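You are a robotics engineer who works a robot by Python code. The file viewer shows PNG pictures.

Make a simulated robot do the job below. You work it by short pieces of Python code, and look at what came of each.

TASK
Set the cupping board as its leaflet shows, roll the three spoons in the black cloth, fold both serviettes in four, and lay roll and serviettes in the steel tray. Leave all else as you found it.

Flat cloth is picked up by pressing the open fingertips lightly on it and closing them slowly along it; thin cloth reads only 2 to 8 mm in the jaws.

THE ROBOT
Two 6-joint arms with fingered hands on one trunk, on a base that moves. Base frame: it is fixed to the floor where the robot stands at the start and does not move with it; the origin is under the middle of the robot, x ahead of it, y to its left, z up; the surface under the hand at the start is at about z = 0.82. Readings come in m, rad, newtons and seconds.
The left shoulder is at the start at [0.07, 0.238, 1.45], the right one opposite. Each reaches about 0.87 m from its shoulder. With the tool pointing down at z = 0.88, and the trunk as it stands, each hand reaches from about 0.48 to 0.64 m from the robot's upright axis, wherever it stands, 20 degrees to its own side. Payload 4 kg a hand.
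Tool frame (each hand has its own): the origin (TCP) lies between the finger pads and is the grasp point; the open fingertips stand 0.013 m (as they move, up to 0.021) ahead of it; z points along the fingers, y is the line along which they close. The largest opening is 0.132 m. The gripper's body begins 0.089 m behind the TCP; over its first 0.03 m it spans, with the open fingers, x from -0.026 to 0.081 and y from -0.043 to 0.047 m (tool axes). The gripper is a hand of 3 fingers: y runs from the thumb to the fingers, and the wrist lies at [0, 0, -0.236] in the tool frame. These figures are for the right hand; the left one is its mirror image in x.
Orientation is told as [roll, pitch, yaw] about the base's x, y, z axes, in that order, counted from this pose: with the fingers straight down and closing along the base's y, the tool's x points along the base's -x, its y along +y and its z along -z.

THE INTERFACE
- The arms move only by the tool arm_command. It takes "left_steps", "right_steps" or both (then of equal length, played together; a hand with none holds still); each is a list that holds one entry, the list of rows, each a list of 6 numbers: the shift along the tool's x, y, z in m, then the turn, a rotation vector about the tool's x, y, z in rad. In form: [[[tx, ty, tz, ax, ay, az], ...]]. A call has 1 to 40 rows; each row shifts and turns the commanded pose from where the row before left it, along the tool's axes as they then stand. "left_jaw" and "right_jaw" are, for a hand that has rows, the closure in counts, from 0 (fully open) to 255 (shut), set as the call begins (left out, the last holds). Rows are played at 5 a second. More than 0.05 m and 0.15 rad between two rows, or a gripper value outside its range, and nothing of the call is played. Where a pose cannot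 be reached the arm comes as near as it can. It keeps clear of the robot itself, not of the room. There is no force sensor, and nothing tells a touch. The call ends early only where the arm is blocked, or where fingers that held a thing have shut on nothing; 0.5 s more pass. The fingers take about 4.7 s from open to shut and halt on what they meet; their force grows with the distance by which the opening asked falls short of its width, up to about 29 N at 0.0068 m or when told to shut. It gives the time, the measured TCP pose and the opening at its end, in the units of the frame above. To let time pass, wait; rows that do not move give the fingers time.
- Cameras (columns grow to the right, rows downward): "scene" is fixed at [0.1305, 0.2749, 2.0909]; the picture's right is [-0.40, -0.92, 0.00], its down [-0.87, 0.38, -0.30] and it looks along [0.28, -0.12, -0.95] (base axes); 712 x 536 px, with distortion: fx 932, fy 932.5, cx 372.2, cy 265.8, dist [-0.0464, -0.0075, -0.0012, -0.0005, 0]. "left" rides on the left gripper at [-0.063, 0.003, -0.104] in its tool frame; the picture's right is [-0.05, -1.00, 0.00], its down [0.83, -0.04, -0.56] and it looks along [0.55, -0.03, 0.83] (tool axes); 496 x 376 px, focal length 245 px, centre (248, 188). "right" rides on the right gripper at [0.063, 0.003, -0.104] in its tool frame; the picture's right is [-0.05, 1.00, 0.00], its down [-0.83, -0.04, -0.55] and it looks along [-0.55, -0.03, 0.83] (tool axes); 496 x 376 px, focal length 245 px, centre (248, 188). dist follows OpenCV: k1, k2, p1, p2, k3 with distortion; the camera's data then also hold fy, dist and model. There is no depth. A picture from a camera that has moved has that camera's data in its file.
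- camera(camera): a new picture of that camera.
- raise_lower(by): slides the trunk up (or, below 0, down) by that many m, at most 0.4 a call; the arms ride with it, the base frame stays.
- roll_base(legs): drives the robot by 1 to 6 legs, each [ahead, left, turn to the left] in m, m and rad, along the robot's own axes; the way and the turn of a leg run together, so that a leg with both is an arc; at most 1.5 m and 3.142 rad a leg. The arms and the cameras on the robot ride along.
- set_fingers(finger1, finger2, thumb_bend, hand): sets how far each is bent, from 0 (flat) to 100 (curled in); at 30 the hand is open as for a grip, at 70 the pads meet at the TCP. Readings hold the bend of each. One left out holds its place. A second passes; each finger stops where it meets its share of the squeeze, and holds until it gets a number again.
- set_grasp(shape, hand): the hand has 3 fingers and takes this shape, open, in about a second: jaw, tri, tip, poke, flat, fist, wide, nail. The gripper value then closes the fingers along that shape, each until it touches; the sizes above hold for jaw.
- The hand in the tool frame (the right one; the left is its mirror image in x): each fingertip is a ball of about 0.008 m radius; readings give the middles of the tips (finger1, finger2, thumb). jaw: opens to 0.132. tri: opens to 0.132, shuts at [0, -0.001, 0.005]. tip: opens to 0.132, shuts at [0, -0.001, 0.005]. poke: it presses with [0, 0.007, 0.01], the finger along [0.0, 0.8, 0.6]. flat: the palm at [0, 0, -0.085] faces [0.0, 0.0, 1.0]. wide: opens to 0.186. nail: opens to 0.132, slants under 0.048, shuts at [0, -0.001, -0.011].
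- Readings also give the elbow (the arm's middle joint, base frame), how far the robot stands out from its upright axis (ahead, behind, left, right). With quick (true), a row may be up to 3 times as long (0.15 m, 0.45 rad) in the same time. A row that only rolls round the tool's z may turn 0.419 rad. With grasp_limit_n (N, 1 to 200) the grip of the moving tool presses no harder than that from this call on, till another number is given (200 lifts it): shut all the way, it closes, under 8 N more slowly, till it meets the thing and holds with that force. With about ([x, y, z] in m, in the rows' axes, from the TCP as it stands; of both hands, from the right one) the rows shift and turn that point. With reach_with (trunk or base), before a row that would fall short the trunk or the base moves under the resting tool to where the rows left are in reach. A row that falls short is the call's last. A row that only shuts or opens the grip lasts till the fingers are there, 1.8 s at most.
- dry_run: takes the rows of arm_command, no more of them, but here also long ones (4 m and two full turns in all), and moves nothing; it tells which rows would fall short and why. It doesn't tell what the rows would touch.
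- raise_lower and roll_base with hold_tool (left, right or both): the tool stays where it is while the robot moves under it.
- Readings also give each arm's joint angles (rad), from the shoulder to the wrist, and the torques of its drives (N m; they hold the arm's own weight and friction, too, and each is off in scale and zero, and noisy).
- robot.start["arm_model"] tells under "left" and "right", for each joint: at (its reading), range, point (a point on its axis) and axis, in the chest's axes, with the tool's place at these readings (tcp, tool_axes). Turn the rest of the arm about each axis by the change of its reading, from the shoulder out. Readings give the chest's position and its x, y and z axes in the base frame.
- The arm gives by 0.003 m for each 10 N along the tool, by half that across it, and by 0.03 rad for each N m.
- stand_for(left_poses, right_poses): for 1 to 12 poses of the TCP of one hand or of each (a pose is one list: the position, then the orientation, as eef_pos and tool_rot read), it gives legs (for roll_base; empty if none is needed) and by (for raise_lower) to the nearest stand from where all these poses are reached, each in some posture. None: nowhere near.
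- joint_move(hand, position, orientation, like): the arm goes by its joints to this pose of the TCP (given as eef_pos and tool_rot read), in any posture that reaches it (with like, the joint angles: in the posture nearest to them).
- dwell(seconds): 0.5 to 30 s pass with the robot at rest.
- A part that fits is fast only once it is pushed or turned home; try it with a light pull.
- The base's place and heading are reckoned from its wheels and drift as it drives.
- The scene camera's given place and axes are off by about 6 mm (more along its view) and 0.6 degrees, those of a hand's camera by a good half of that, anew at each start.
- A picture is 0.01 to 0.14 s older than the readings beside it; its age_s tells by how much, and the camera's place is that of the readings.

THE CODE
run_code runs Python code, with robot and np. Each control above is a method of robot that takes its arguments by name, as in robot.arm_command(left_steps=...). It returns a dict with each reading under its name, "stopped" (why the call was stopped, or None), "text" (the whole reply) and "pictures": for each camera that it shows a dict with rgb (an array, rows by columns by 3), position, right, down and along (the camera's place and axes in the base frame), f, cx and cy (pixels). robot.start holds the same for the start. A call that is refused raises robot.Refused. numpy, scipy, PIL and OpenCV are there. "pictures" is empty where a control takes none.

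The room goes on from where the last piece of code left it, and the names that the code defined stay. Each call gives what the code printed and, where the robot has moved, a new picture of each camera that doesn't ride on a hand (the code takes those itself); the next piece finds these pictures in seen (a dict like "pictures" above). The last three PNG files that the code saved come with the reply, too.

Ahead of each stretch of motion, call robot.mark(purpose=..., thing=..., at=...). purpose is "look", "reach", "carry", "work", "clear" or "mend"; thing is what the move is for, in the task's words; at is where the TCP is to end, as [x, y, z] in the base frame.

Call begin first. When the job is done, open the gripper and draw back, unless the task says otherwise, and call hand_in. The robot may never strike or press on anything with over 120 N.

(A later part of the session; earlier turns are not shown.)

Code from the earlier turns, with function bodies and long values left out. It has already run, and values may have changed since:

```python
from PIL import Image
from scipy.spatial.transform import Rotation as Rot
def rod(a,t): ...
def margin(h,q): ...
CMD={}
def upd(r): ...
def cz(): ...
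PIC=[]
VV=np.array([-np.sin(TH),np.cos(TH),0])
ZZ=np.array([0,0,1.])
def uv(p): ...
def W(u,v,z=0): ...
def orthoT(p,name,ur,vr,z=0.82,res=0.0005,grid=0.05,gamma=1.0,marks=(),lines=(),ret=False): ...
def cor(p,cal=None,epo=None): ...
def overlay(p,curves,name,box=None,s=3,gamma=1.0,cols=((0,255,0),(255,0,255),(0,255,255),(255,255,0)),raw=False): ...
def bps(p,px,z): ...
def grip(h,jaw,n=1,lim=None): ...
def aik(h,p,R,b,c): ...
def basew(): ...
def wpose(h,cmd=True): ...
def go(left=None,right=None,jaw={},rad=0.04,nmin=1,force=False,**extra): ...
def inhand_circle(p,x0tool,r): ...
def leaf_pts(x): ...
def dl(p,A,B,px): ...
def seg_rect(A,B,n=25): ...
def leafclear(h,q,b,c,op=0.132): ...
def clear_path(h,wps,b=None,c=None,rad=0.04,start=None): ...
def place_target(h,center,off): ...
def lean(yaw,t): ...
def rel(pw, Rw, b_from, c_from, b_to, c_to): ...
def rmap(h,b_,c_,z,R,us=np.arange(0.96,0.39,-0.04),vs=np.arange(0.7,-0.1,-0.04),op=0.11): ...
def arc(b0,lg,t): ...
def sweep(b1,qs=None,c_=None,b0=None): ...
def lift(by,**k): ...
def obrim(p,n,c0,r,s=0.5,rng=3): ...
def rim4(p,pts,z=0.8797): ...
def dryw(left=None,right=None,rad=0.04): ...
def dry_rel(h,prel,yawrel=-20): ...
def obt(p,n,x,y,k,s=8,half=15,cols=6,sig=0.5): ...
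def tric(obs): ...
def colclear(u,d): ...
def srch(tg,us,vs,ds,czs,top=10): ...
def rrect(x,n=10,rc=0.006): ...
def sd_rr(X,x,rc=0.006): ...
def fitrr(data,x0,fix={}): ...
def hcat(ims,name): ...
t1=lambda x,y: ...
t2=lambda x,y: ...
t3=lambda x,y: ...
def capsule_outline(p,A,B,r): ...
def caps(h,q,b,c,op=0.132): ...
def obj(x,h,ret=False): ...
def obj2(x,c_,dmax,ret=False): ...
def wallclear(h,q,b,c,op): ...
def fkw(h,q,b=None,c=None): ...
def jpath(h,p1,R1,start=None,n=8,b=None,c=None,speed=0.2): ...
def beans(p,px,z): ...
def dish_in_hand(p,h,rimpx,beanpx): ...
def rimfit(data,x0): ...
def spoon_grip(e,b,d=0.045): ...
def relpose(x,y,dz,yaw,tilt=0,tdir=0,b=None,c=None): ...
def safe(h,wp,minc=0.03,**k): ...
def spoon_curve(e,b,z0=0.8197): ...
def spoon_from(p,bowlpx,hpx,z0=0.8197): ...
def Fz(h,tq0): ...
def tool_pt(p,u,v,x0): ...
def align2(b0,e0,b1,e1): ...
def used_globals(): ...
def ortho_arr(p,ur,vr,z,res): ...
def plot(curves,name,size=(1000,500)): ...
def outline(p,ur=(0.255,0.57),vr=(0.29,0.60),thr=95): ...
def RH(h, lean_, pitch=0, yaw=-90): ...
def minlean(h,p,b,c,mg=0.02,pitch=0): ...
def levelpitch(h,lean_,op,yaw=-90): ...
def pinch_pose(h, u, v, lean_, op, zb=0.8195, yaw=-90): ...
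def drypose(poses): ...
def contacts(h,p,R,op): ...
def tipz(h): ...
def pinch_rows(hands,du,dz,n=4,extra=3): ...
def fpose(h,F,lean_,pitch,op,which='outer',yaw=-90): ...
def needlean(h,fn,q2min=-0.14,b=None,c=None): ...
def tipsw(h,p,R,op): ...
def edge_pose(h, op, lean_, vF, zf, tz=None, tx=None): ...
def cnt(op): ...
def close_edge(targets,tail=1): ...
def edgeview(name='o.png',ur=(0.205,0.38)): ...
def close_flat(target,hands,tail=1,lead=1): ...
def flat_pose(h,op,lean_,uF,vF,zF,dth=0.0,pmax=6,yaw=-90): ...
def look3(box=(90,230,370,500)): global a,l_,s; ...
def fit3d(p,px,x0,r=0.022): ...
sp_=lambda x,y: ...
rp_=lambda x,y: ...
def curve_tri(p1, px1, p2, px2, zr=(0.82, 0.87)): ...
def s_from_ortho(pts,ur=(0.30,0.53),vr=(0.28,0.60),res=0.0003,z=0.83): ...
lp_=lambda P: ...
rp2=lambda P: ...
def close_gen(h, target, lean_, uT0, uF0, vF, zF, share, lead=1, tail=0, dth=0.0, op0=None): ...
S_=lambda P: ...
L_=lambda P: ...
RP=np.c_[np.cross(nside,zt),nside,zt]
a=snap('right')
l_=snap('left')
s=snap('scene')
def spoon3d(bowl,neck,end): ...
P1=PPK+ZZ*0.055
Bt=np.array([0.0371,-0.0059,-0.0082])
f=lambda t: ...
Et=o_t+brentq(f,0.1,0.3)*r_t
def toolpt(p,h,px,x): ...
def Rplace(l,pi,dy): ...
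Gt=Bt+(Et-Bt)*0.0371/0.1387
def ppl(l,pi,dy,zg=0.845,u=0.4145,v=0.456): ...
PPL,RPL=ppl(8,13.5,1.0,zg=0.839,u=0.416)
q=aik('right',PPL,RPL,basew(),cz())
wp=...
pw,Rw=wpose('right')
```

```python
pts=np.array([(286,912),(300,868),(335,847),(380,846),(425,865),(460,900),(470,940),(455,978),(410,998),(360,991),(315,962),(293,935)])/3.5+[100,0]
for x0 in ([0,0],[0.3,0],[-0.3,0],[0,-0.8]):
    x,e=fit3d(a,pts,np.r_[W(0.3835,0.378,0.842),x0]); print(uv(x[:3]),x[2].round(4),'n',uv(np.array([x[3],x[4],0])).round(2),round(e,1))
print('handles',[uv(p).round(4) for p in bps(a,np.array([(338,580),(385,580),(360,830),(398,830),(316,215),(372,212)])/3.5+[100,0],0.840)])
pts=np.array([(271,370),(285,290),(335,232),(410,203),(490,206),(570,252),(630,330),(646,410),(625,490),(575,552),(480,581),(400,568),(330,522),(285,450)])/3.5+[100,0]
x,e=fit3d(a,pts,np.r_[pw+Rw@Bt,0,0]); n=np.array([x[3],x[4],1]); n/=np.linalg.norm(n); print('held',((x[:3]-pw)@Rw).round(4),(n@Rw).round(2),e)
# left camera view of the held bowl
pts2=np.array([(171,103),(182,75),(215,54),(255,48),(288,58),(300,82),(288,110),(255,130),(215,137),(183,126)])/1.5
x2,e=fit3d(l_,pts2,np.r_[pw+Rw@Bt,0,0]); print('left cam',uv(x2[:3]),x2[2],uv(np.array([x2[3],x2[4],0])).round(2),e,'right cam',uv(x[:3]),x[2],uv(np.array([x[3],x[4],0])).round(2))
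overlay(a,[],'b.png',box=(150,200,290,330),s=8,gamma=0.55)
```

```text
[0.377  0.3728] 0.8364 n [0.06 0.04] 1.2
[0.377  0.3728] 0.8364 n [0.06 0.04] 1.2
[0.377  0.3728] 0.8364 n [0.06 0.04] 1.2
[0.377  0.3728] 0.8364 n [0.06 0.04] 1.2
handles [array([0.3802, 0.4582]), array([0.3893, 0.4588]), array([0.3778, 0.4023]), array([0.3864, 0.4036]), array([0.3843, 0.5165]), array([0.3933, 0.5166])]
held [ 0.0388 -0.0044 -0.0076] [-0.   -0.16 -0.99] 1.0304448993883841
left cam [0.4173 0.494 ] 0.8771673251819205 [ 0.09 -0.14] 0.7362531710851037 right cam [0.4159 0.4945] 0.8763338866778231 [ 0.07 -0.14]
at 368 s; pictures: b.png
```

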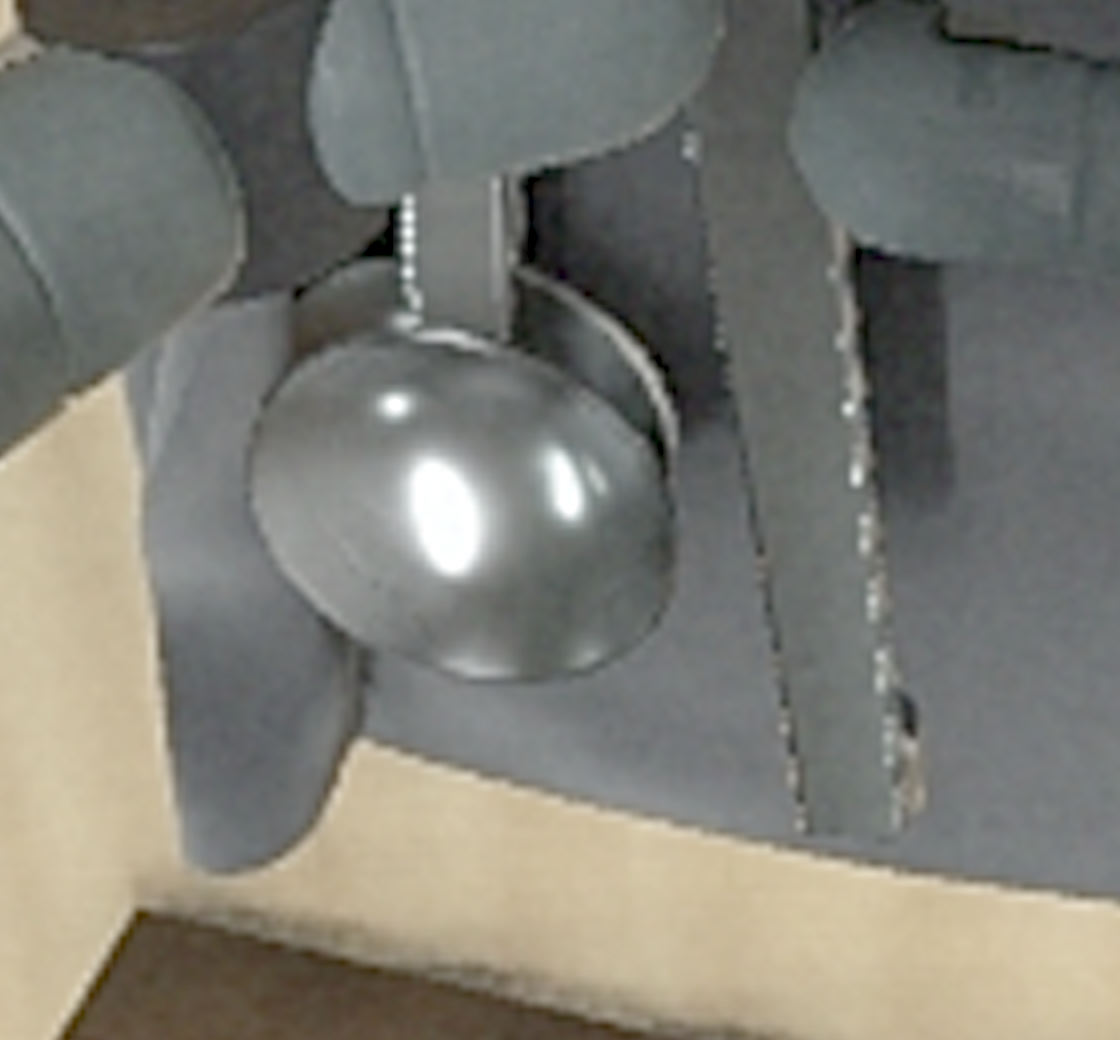

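```python
PPL,RPL=ppl(8,13.5,-0.8,zg=0.8395,u=0.4125)
print(uv(PPL),PPL[2])
robot.mark(purpose='mend',thing='spoon',at=PPL.tolist())
go(right=[(PPL,RPL,0.04)])
look3((90,230,370,500))
overlay(a,[],'b.png',box=(100,0,420,330),s=3.5,gamma=0.55)
```

```text
[0.4143 0.4571] 0.8312467647279358
  right at [0.4908 0.3937 0.8313] err mm [-0.8  1.3  0.1] deg 0.39 open 0.002 bend [74.0, 74.0, 88.0] cz 1.4794
pic right 193
pic left 194
pic scene 195
at 370 s; pictures: scene, a.png, s.png, b.png
```

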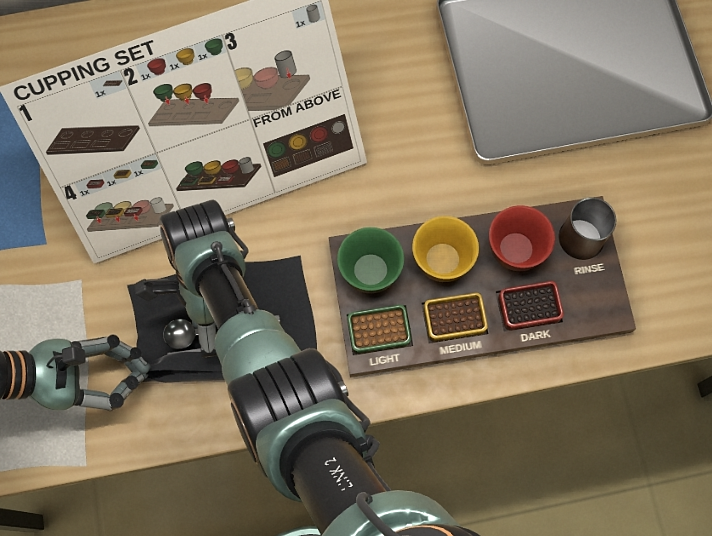

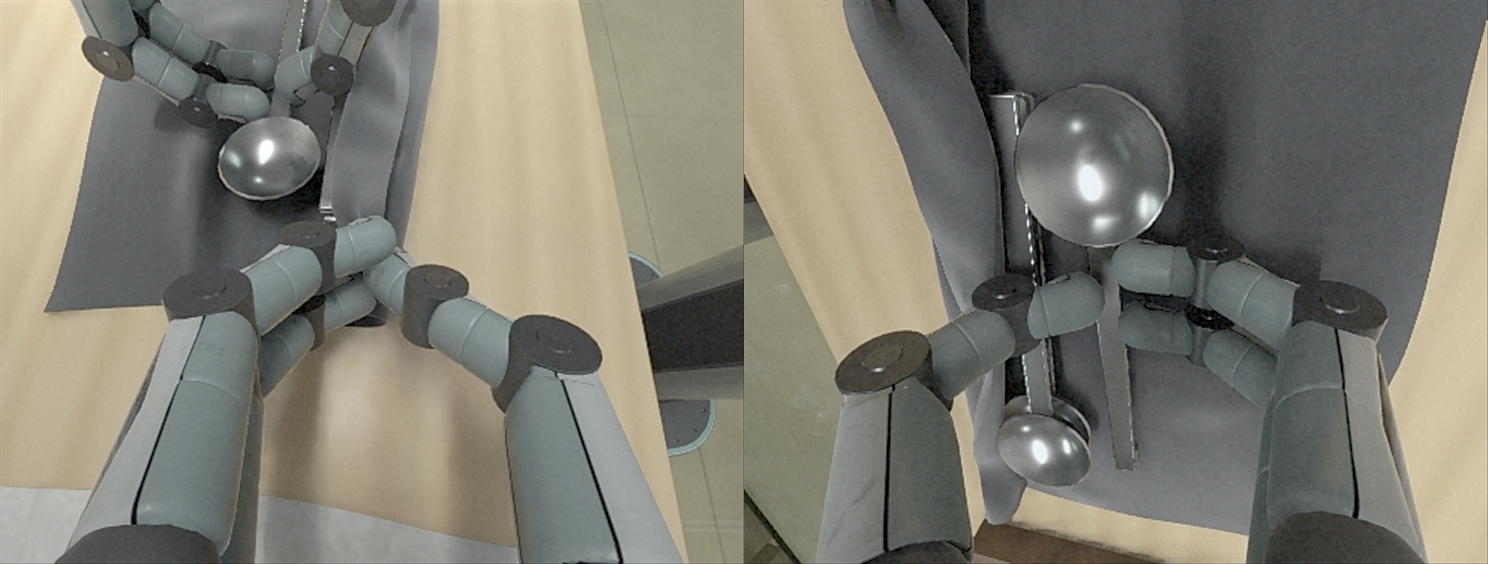

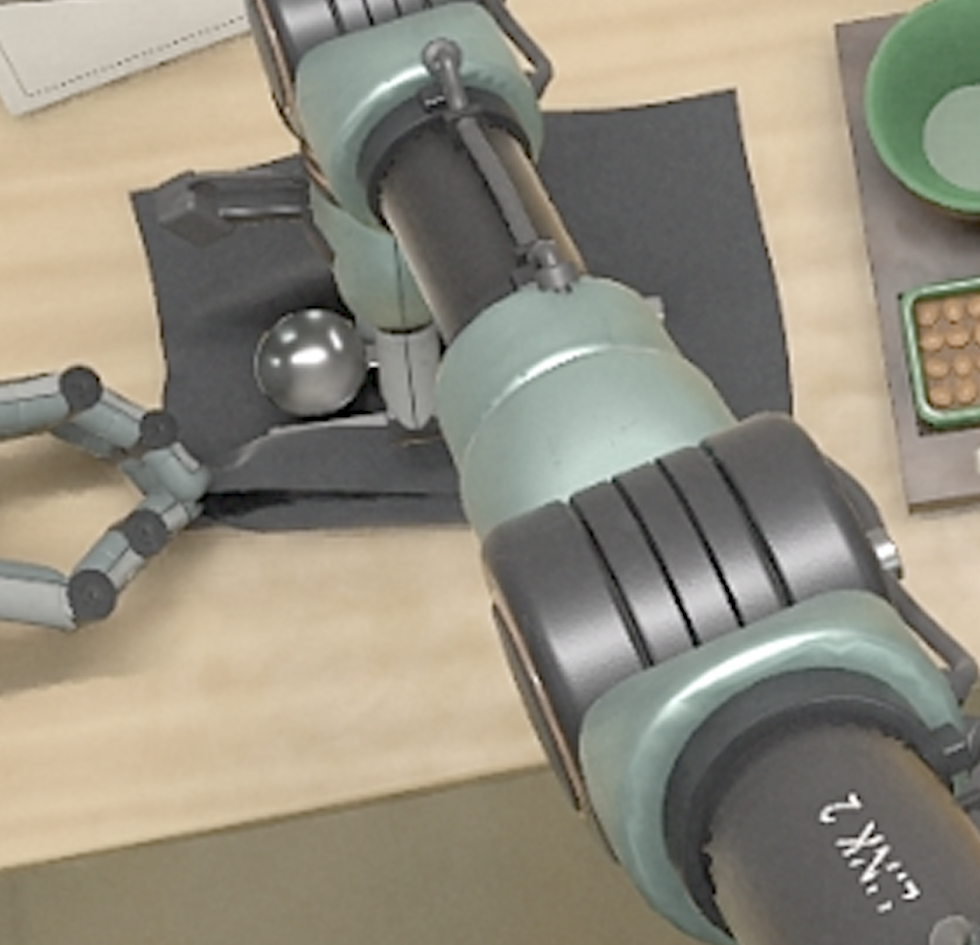

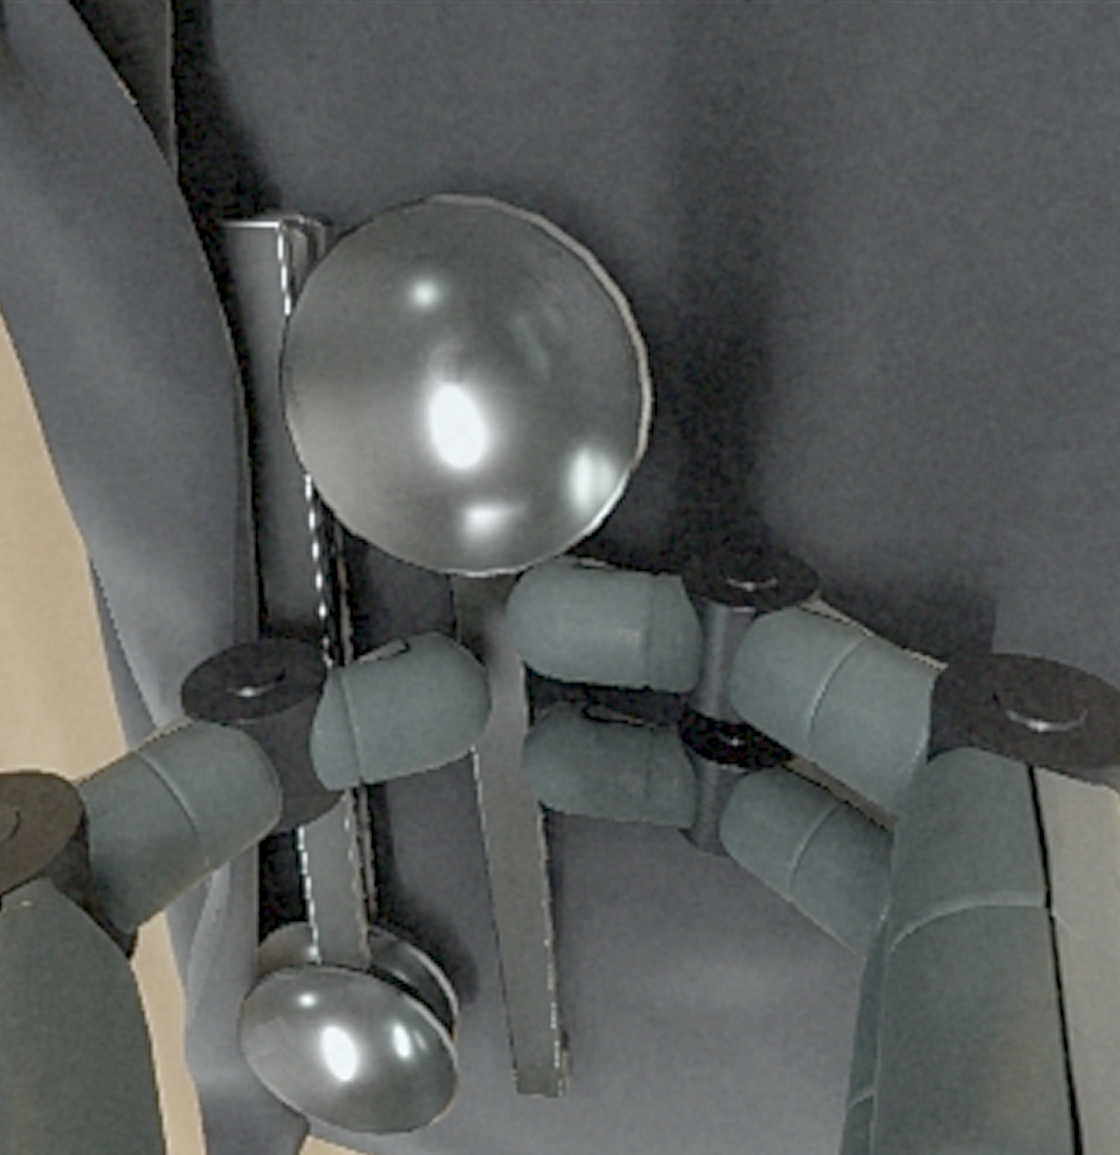

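```python
robot.mark(purpose='clear',thing='spoon',at=(PPL+ZZ*0.04).tolist())
grip('right',218,1)
look3((90,230,370,500))
overlay(a,[],'b.png',box=(100,0,420,330),s=3.5,gamma=0.55)
```

```text
grip right t 371.3 open 0.0183 bend [70.0, 70.0, 53.0] tips [[0.0122, 0.0182, -0.0106], [-0.0115, 0.017, -0.0107], [-0.0009, -0.0192, -0.0121]] None
pic right 196
pic left 197
pic scene 198
at 371 s; pictures: scene, a.png, s.png, b.png
```

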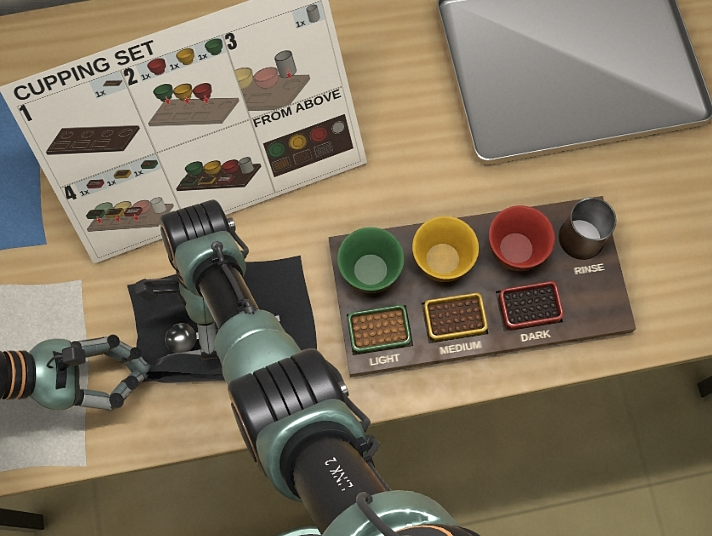

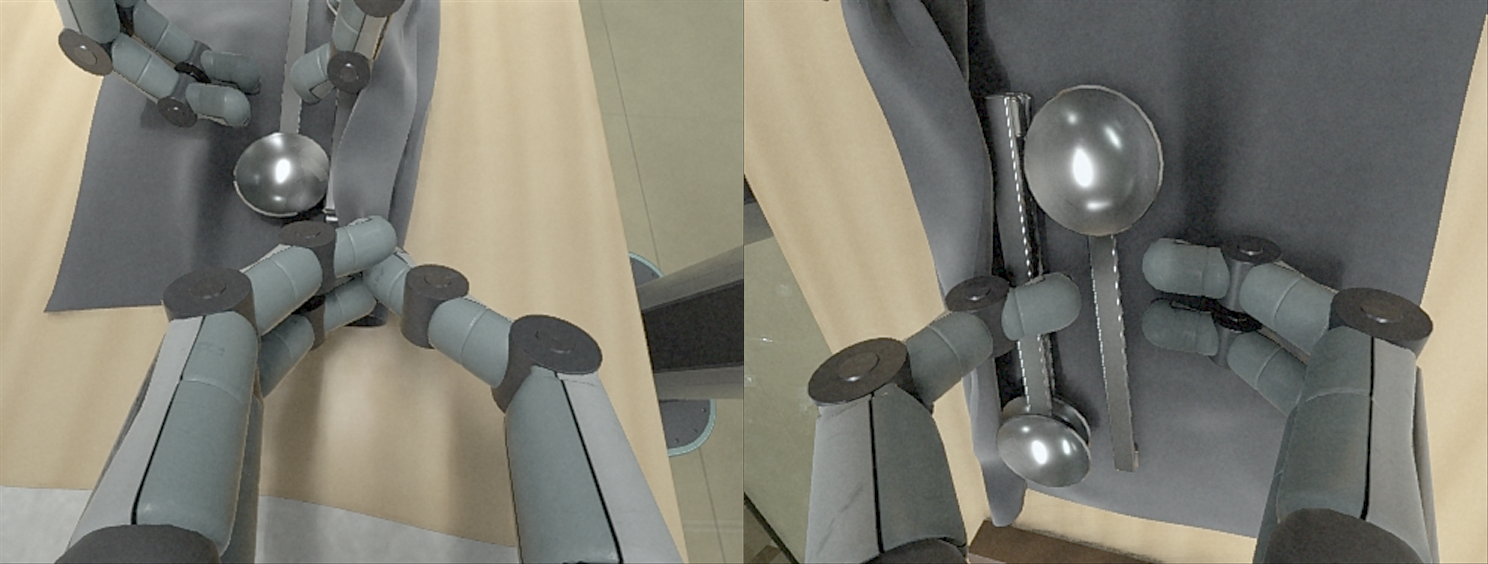

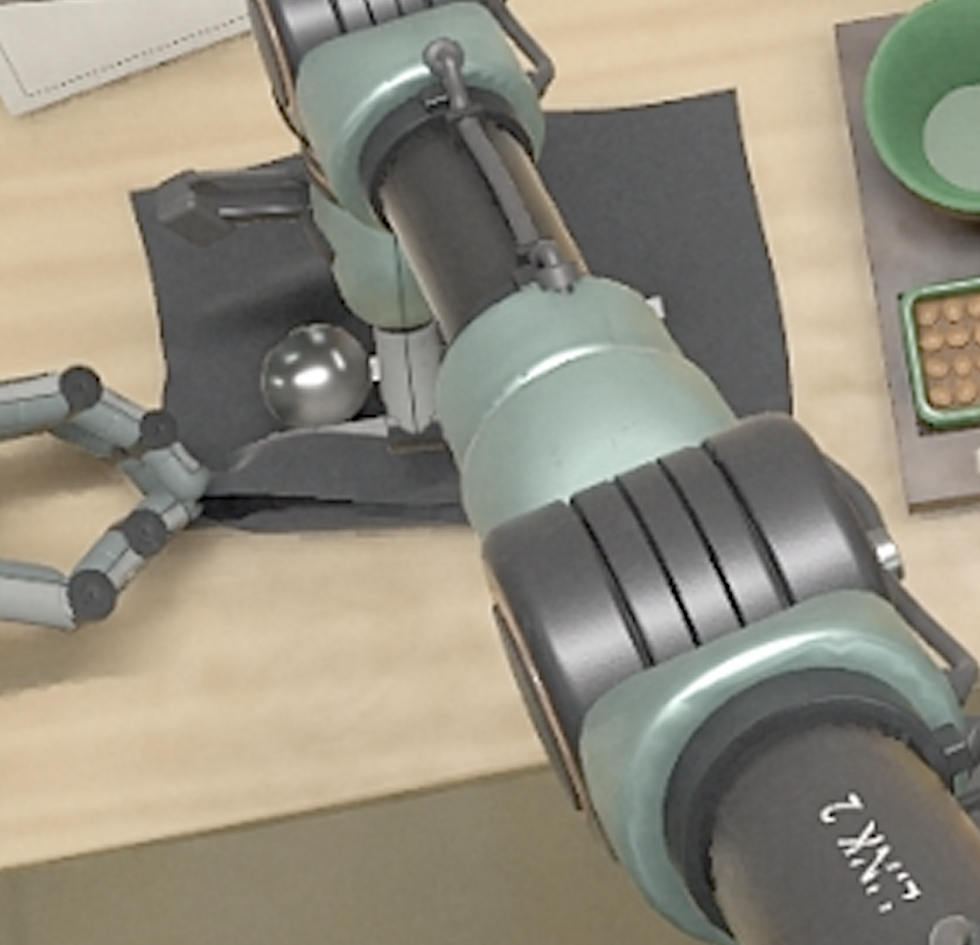

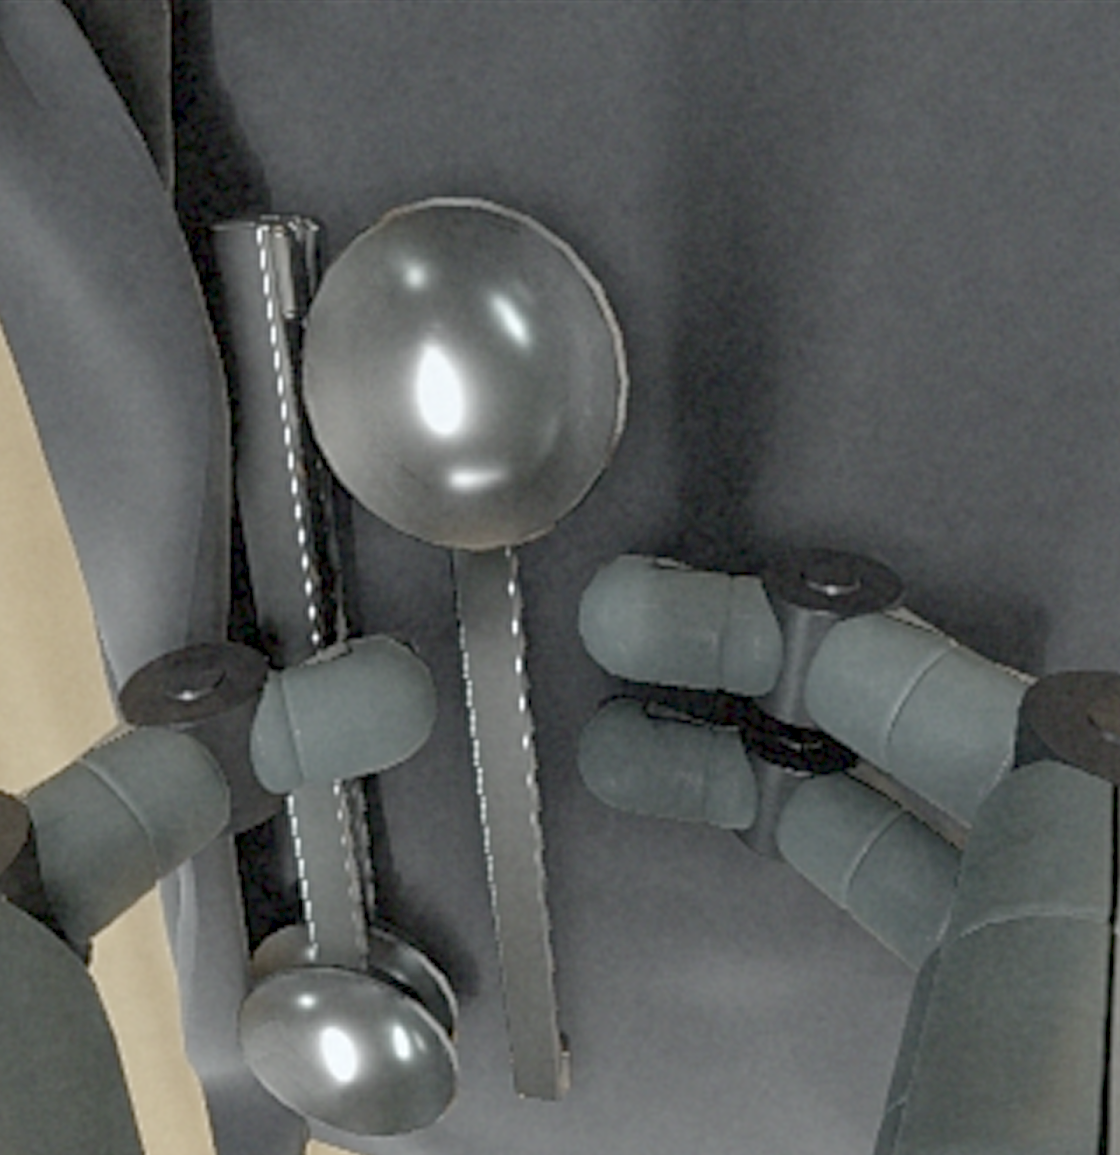

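```python
print(needlean('right',lambda l:(W(0.35,0.335,0.83),RH('right',l,0)))[0])
PH=W(0.355,0.335,0.89); RHV=RH('right',0,0)
wp=[(PPL+ZZ*0.04,RPL,0.08),(PH,RHV,0.15)]
safe('right',wp,0.02,op=0.02,rad=0.025)
robot.mark(purpose='reach',thing='black cloth',at=PH.tolist())
go(right=wp,rad=0.025)
upd(robot.set_grasp(shape='jaw',hand='right')); CMD.pop('right',None)
look3((90,230,370,500))
overlay(a,[],'b.png',box=(100,0,420,330),s=3.5,gamma=0.55)
```

```text
0.0
right rows 8 margin 0.04 leaflet (0.074, 'f1', [0.414, 0.457])
  right at [0.412  0.2823 0.8911] err mm [-1.1  0.6  1.1] deg 0.16 open 0.0185 bend [70.0, 70.0, 53.0] cz 1.4795
pic right 199
pic left 200
pic scene 201
at 374 s; pictures: scene, a.png, s.png, b.png
```

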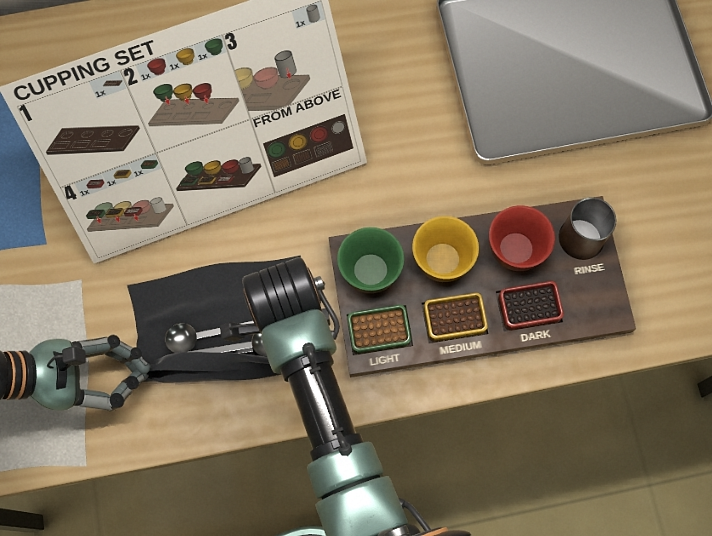

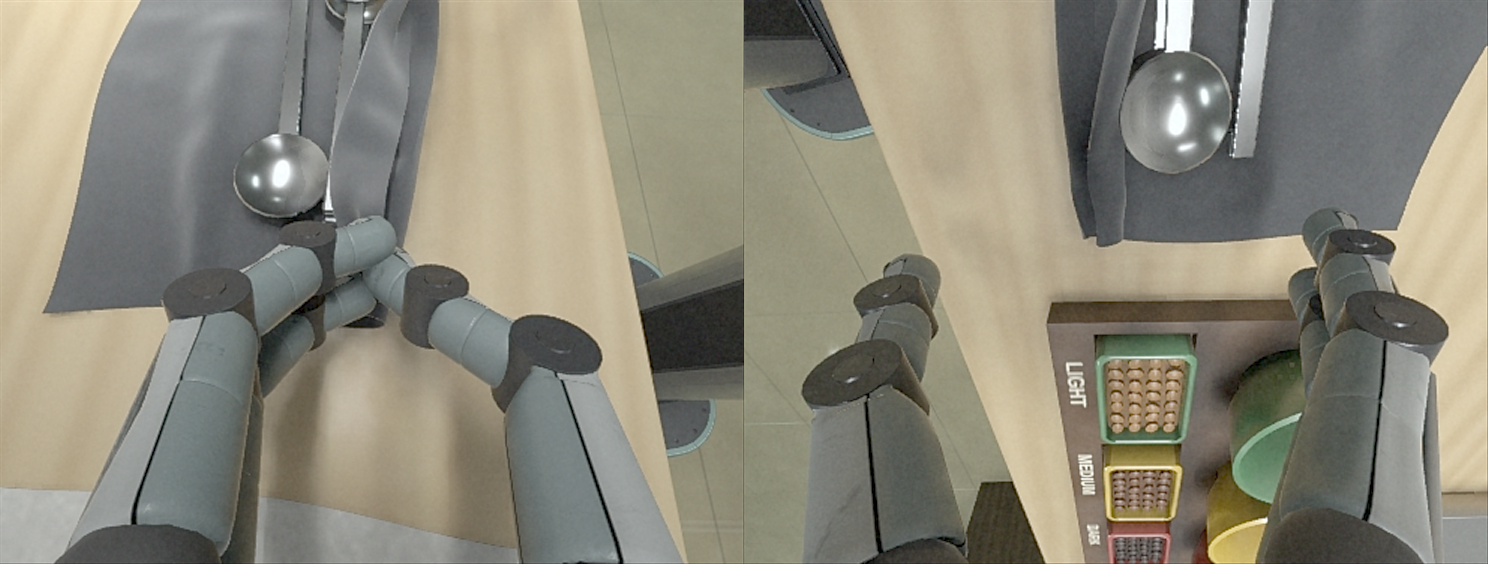

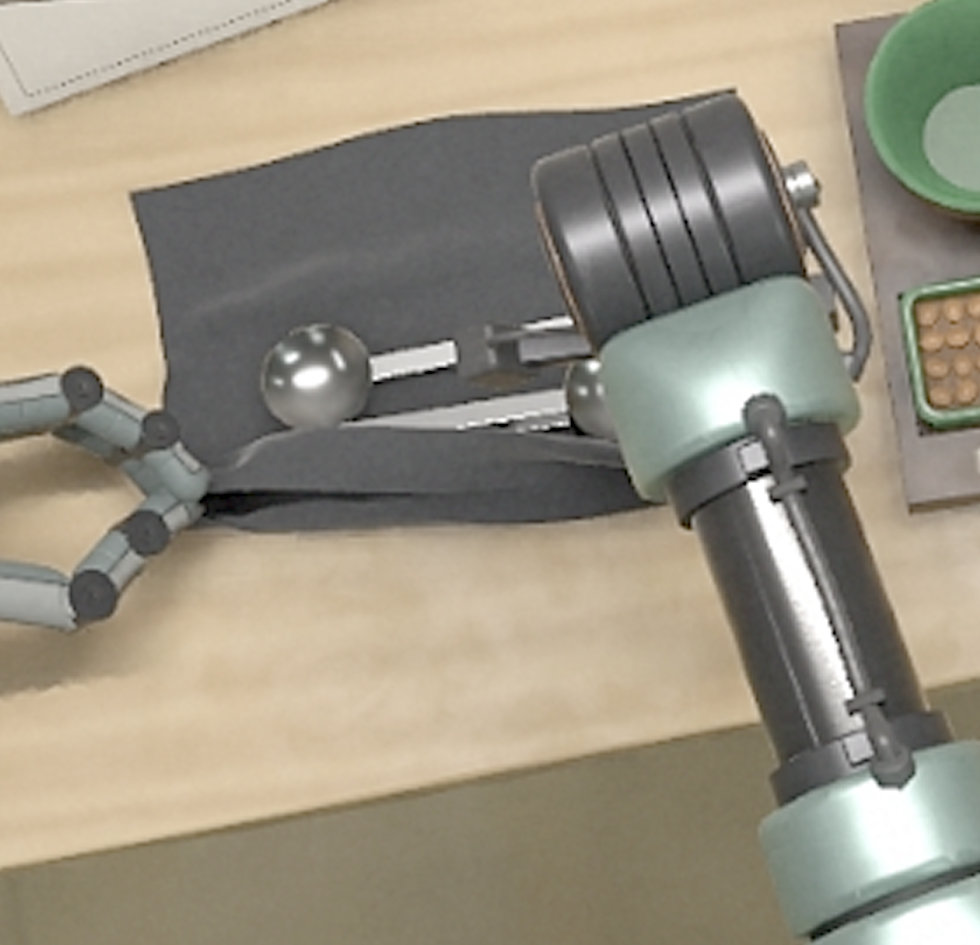

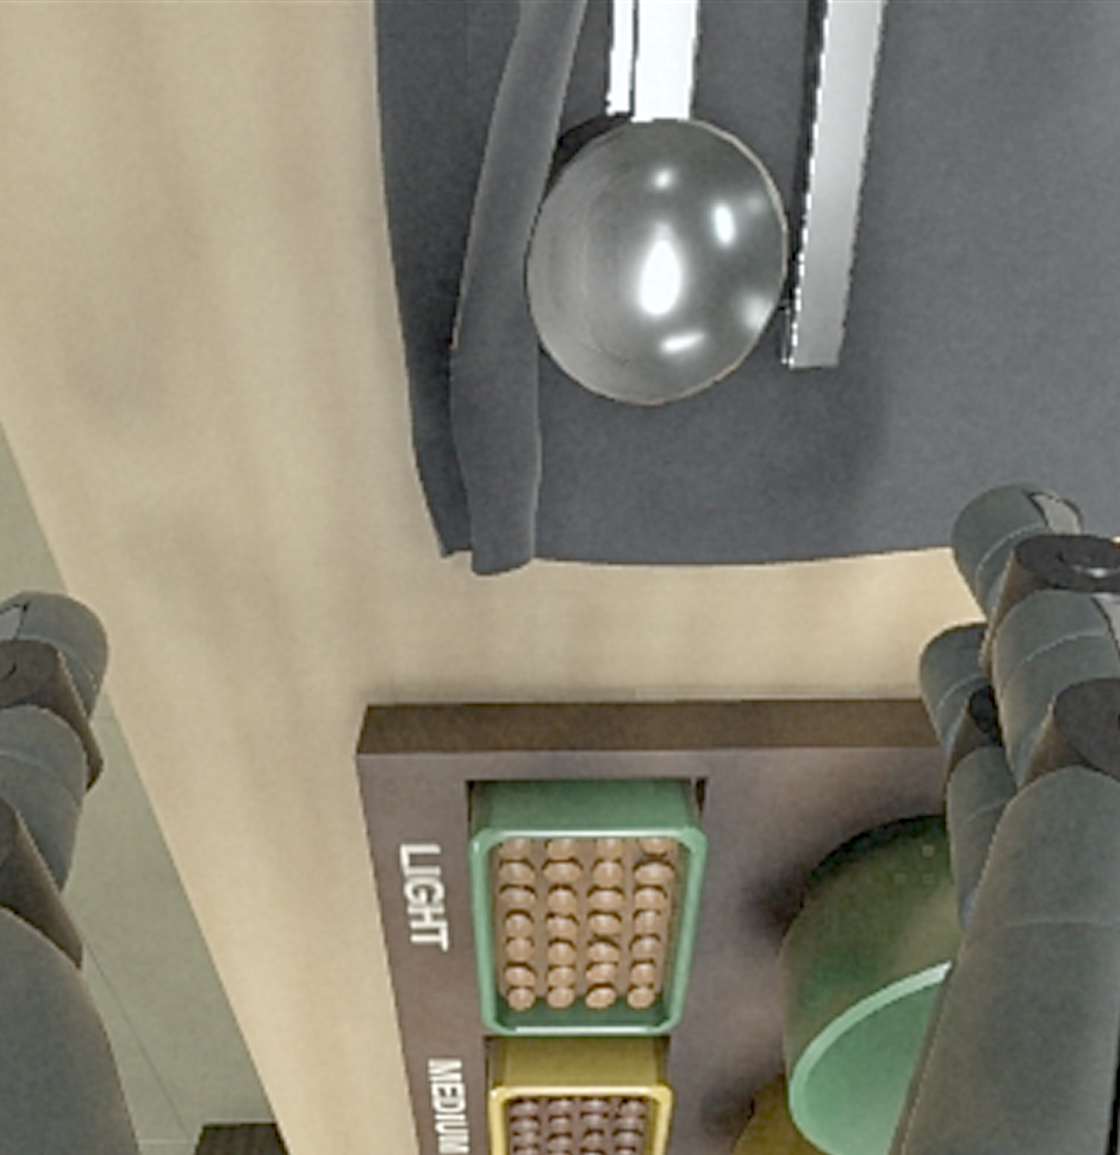

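```python
def enh(p,box,s=6,lo=40,hi=130):
    im=np.array(overlay(p,[],None,box=box,s=s)).astype(float).mean(2); return Image.fromarray(np.clip((im-lo)/(hi-lo)*255,0,255).astype(np.uint8)).convert('RGB')
hcat([enh(a,(195,0,275,175),6,30,110),enh(PIC[190],(150,140,230,315),6,30,140),enh(PIC[196],(140,180,220,355),6,30,140)],'a.png')
hcat([enh(l_,(200,0,305,230),5,30,130),enh(PIC[196],(50,0,190,230),5,30,140)],'b.png')
enh(s,(130,320,290,400),9,20,90).save('s.png')
```

```text
at 374 s; pictures: a.png, b.png, s.png
```

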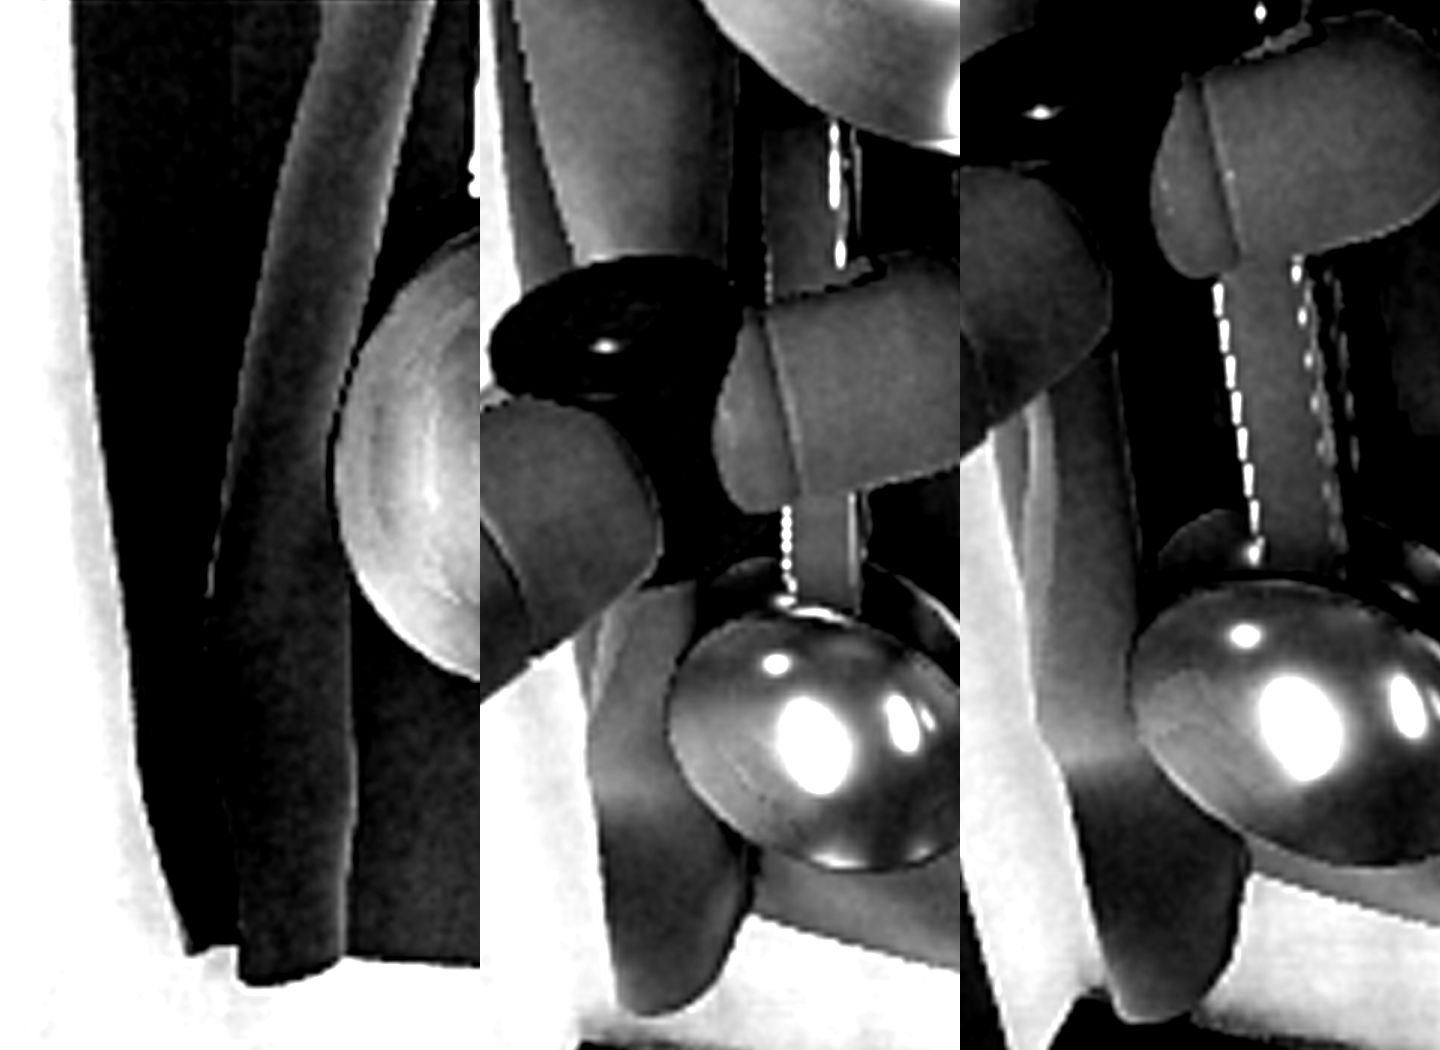

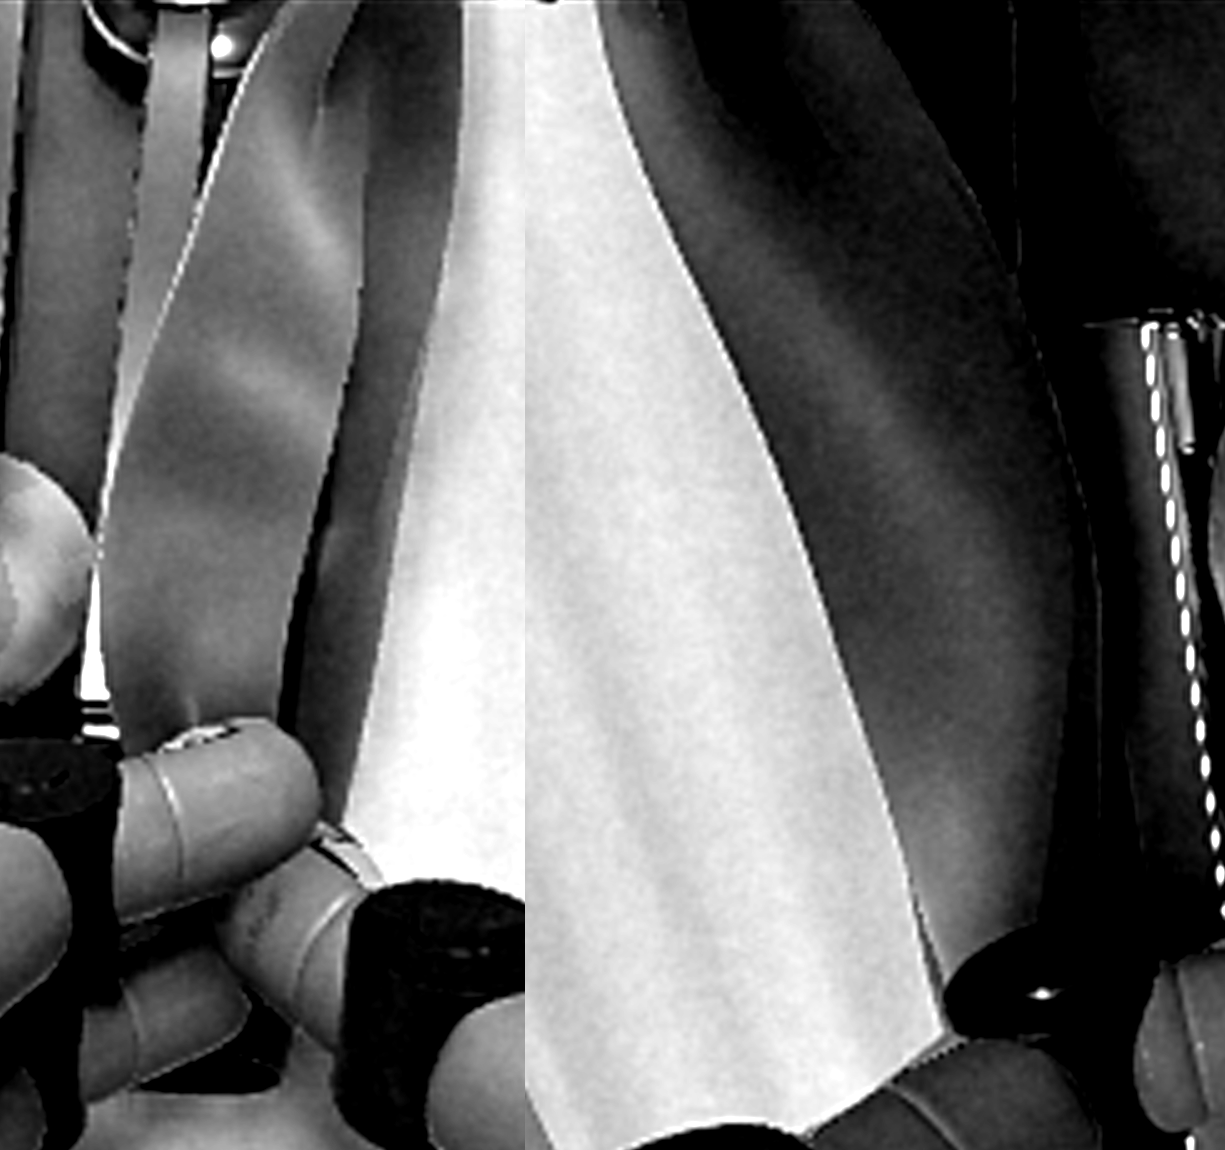

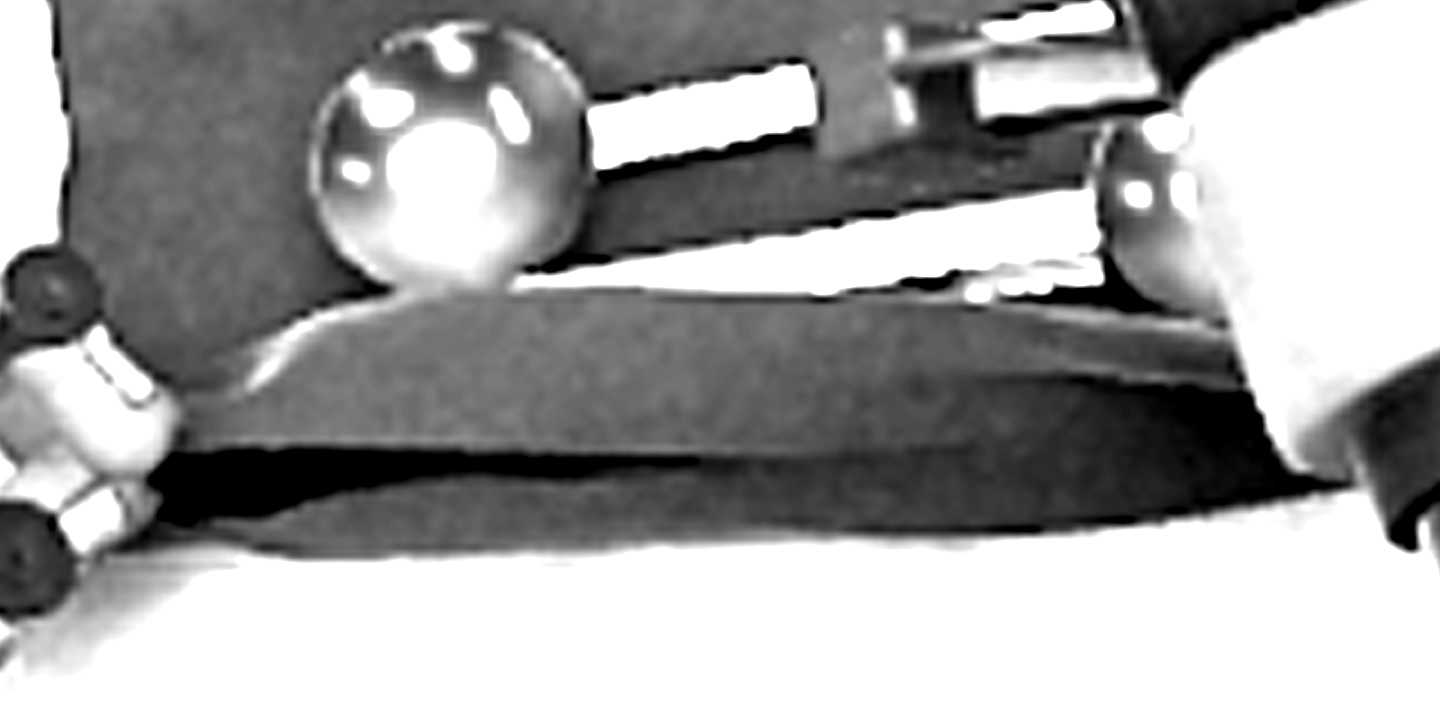

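```python
def show(n,r): print(n,uv(r[0]).round(4),r[0][2].round(4),np.round(r[1],4))
A190=lambda x,y:(PIC[190],(x-480)/6+150,y/6+140); A196=lambda x,y:(PIC[196],(x-960)/6+140,y/6+180); A199=lambda x,y:(a,x/6+195,y/6)
show('corner',tric([A199(240,978),A190(620,1000)]))
show('corner',tric([A199(240,978),A196(1122,1012)]))
show('crest',tric([A199(275,986),A190(655,1016),A196(1160,1022)]))
show('lip',tric([A199(345,958),A190(750,905)]))
for z in (0.821,0.83,0.84):
    print(z,'nearfold end',uv(bps(a,np.array([[188/6+195,955/6]]),z)[0]),'corner',uv(bps(a,np.array([[240/6+195,978/6]]),z)[0]),'lip',uv(bps(a,np.array([[345/6+195,958/6]]),z)[0]))
orthoT(cor(a),'a.png',(0.30,0.44),(0.29,0.43),z=0.835,res=0.00015,grid=0.01,gamma=0.5)
```

```text
corner [0.3451 0.3274] 0.8476 [0.0008 0.0008]
corner [0.3463 0.3255] 0.8462 [0.0009 0.0009]
crest [0.3501 0.3242] 0.846 [0.0008 0.0012 0.0019]
lip [0.355 0.319] 0.8234 [0.0035 0.0035]
0.821 nearfold end [0.3367 0.3166] corner [0.3433 0.3128] lip [0.3575 0.3151]
0.83 nearfold end [0.3379 0.3211] corner [0.3441 0.3175] lip [0.3576 0.3197]
0.84 nearfold end [0.3391 0.3262] corner [0.345  0.3228] lip [0.3577 0.3249]
at 374 s; pictures: a.png
```

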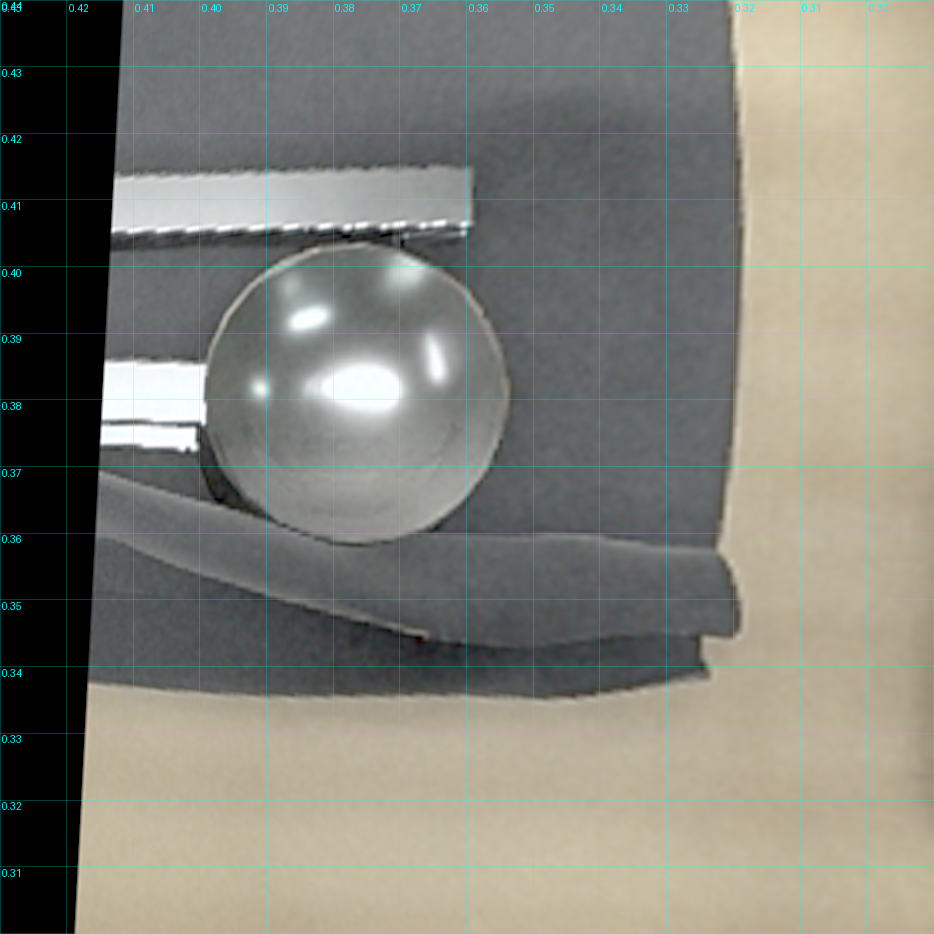

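```python
RA=RH('right',0,-11)
T=tipsw('right',np.zeros(3),RA,0.026); PA=W(0.350,0.334,0.8395)-(T[2]+(T[0]+T[1])/2)/2
print([(uv(t).round(4),t[2].round(4)) for t in tipsw('right',PA,RA,0.026)], cnt(0.026))
print(aik('right',PA,RA,basew(),cz()))
robot.mark(purpose='reach',thing='black cloth',at=PA.tolist())
go(right=[(PA+ZZ*0.026,RA,0.05)],jaw={'right':cnt(0.026)},nmin=18,grasp_limit_n=8)
go(right=[(PA,RA,0.05)])
look3((90,230,370,500))
overlay(a,[],'b.png',box=(130,60,370,300),s=5,gamma=0.55)
```

```text
[(array([0.3712, 0.346 ]), np.float64(0.8432)), (array([0.3712, 0.322 ]), np.float64(0.8432)), (array([0.3288, 0.334 ]), np.float64(0.8358))] 205
[-0.1459 -0.0554  0.      1.544  -0.0901 -1.2117  0.182 ]
  right at [0.4085 0.2815 0.8698] err mm [ 0.9 -0.1 -0.3] deg 0.33 open 0.0266 bend [62.0, 62.0, 62.0] cz 1.4795
  right at [0.4079 0.2814 0.8434] err mm [ 0.3 -0.2 -0.7] deg 0.38 open 0.0266 bend [62.0, 62.0, 62.0] cz 1.4795
pic right 202
pic left 203
pic scene 204
at 380 s; pictures: scene, a.png, s.png, b.png
```

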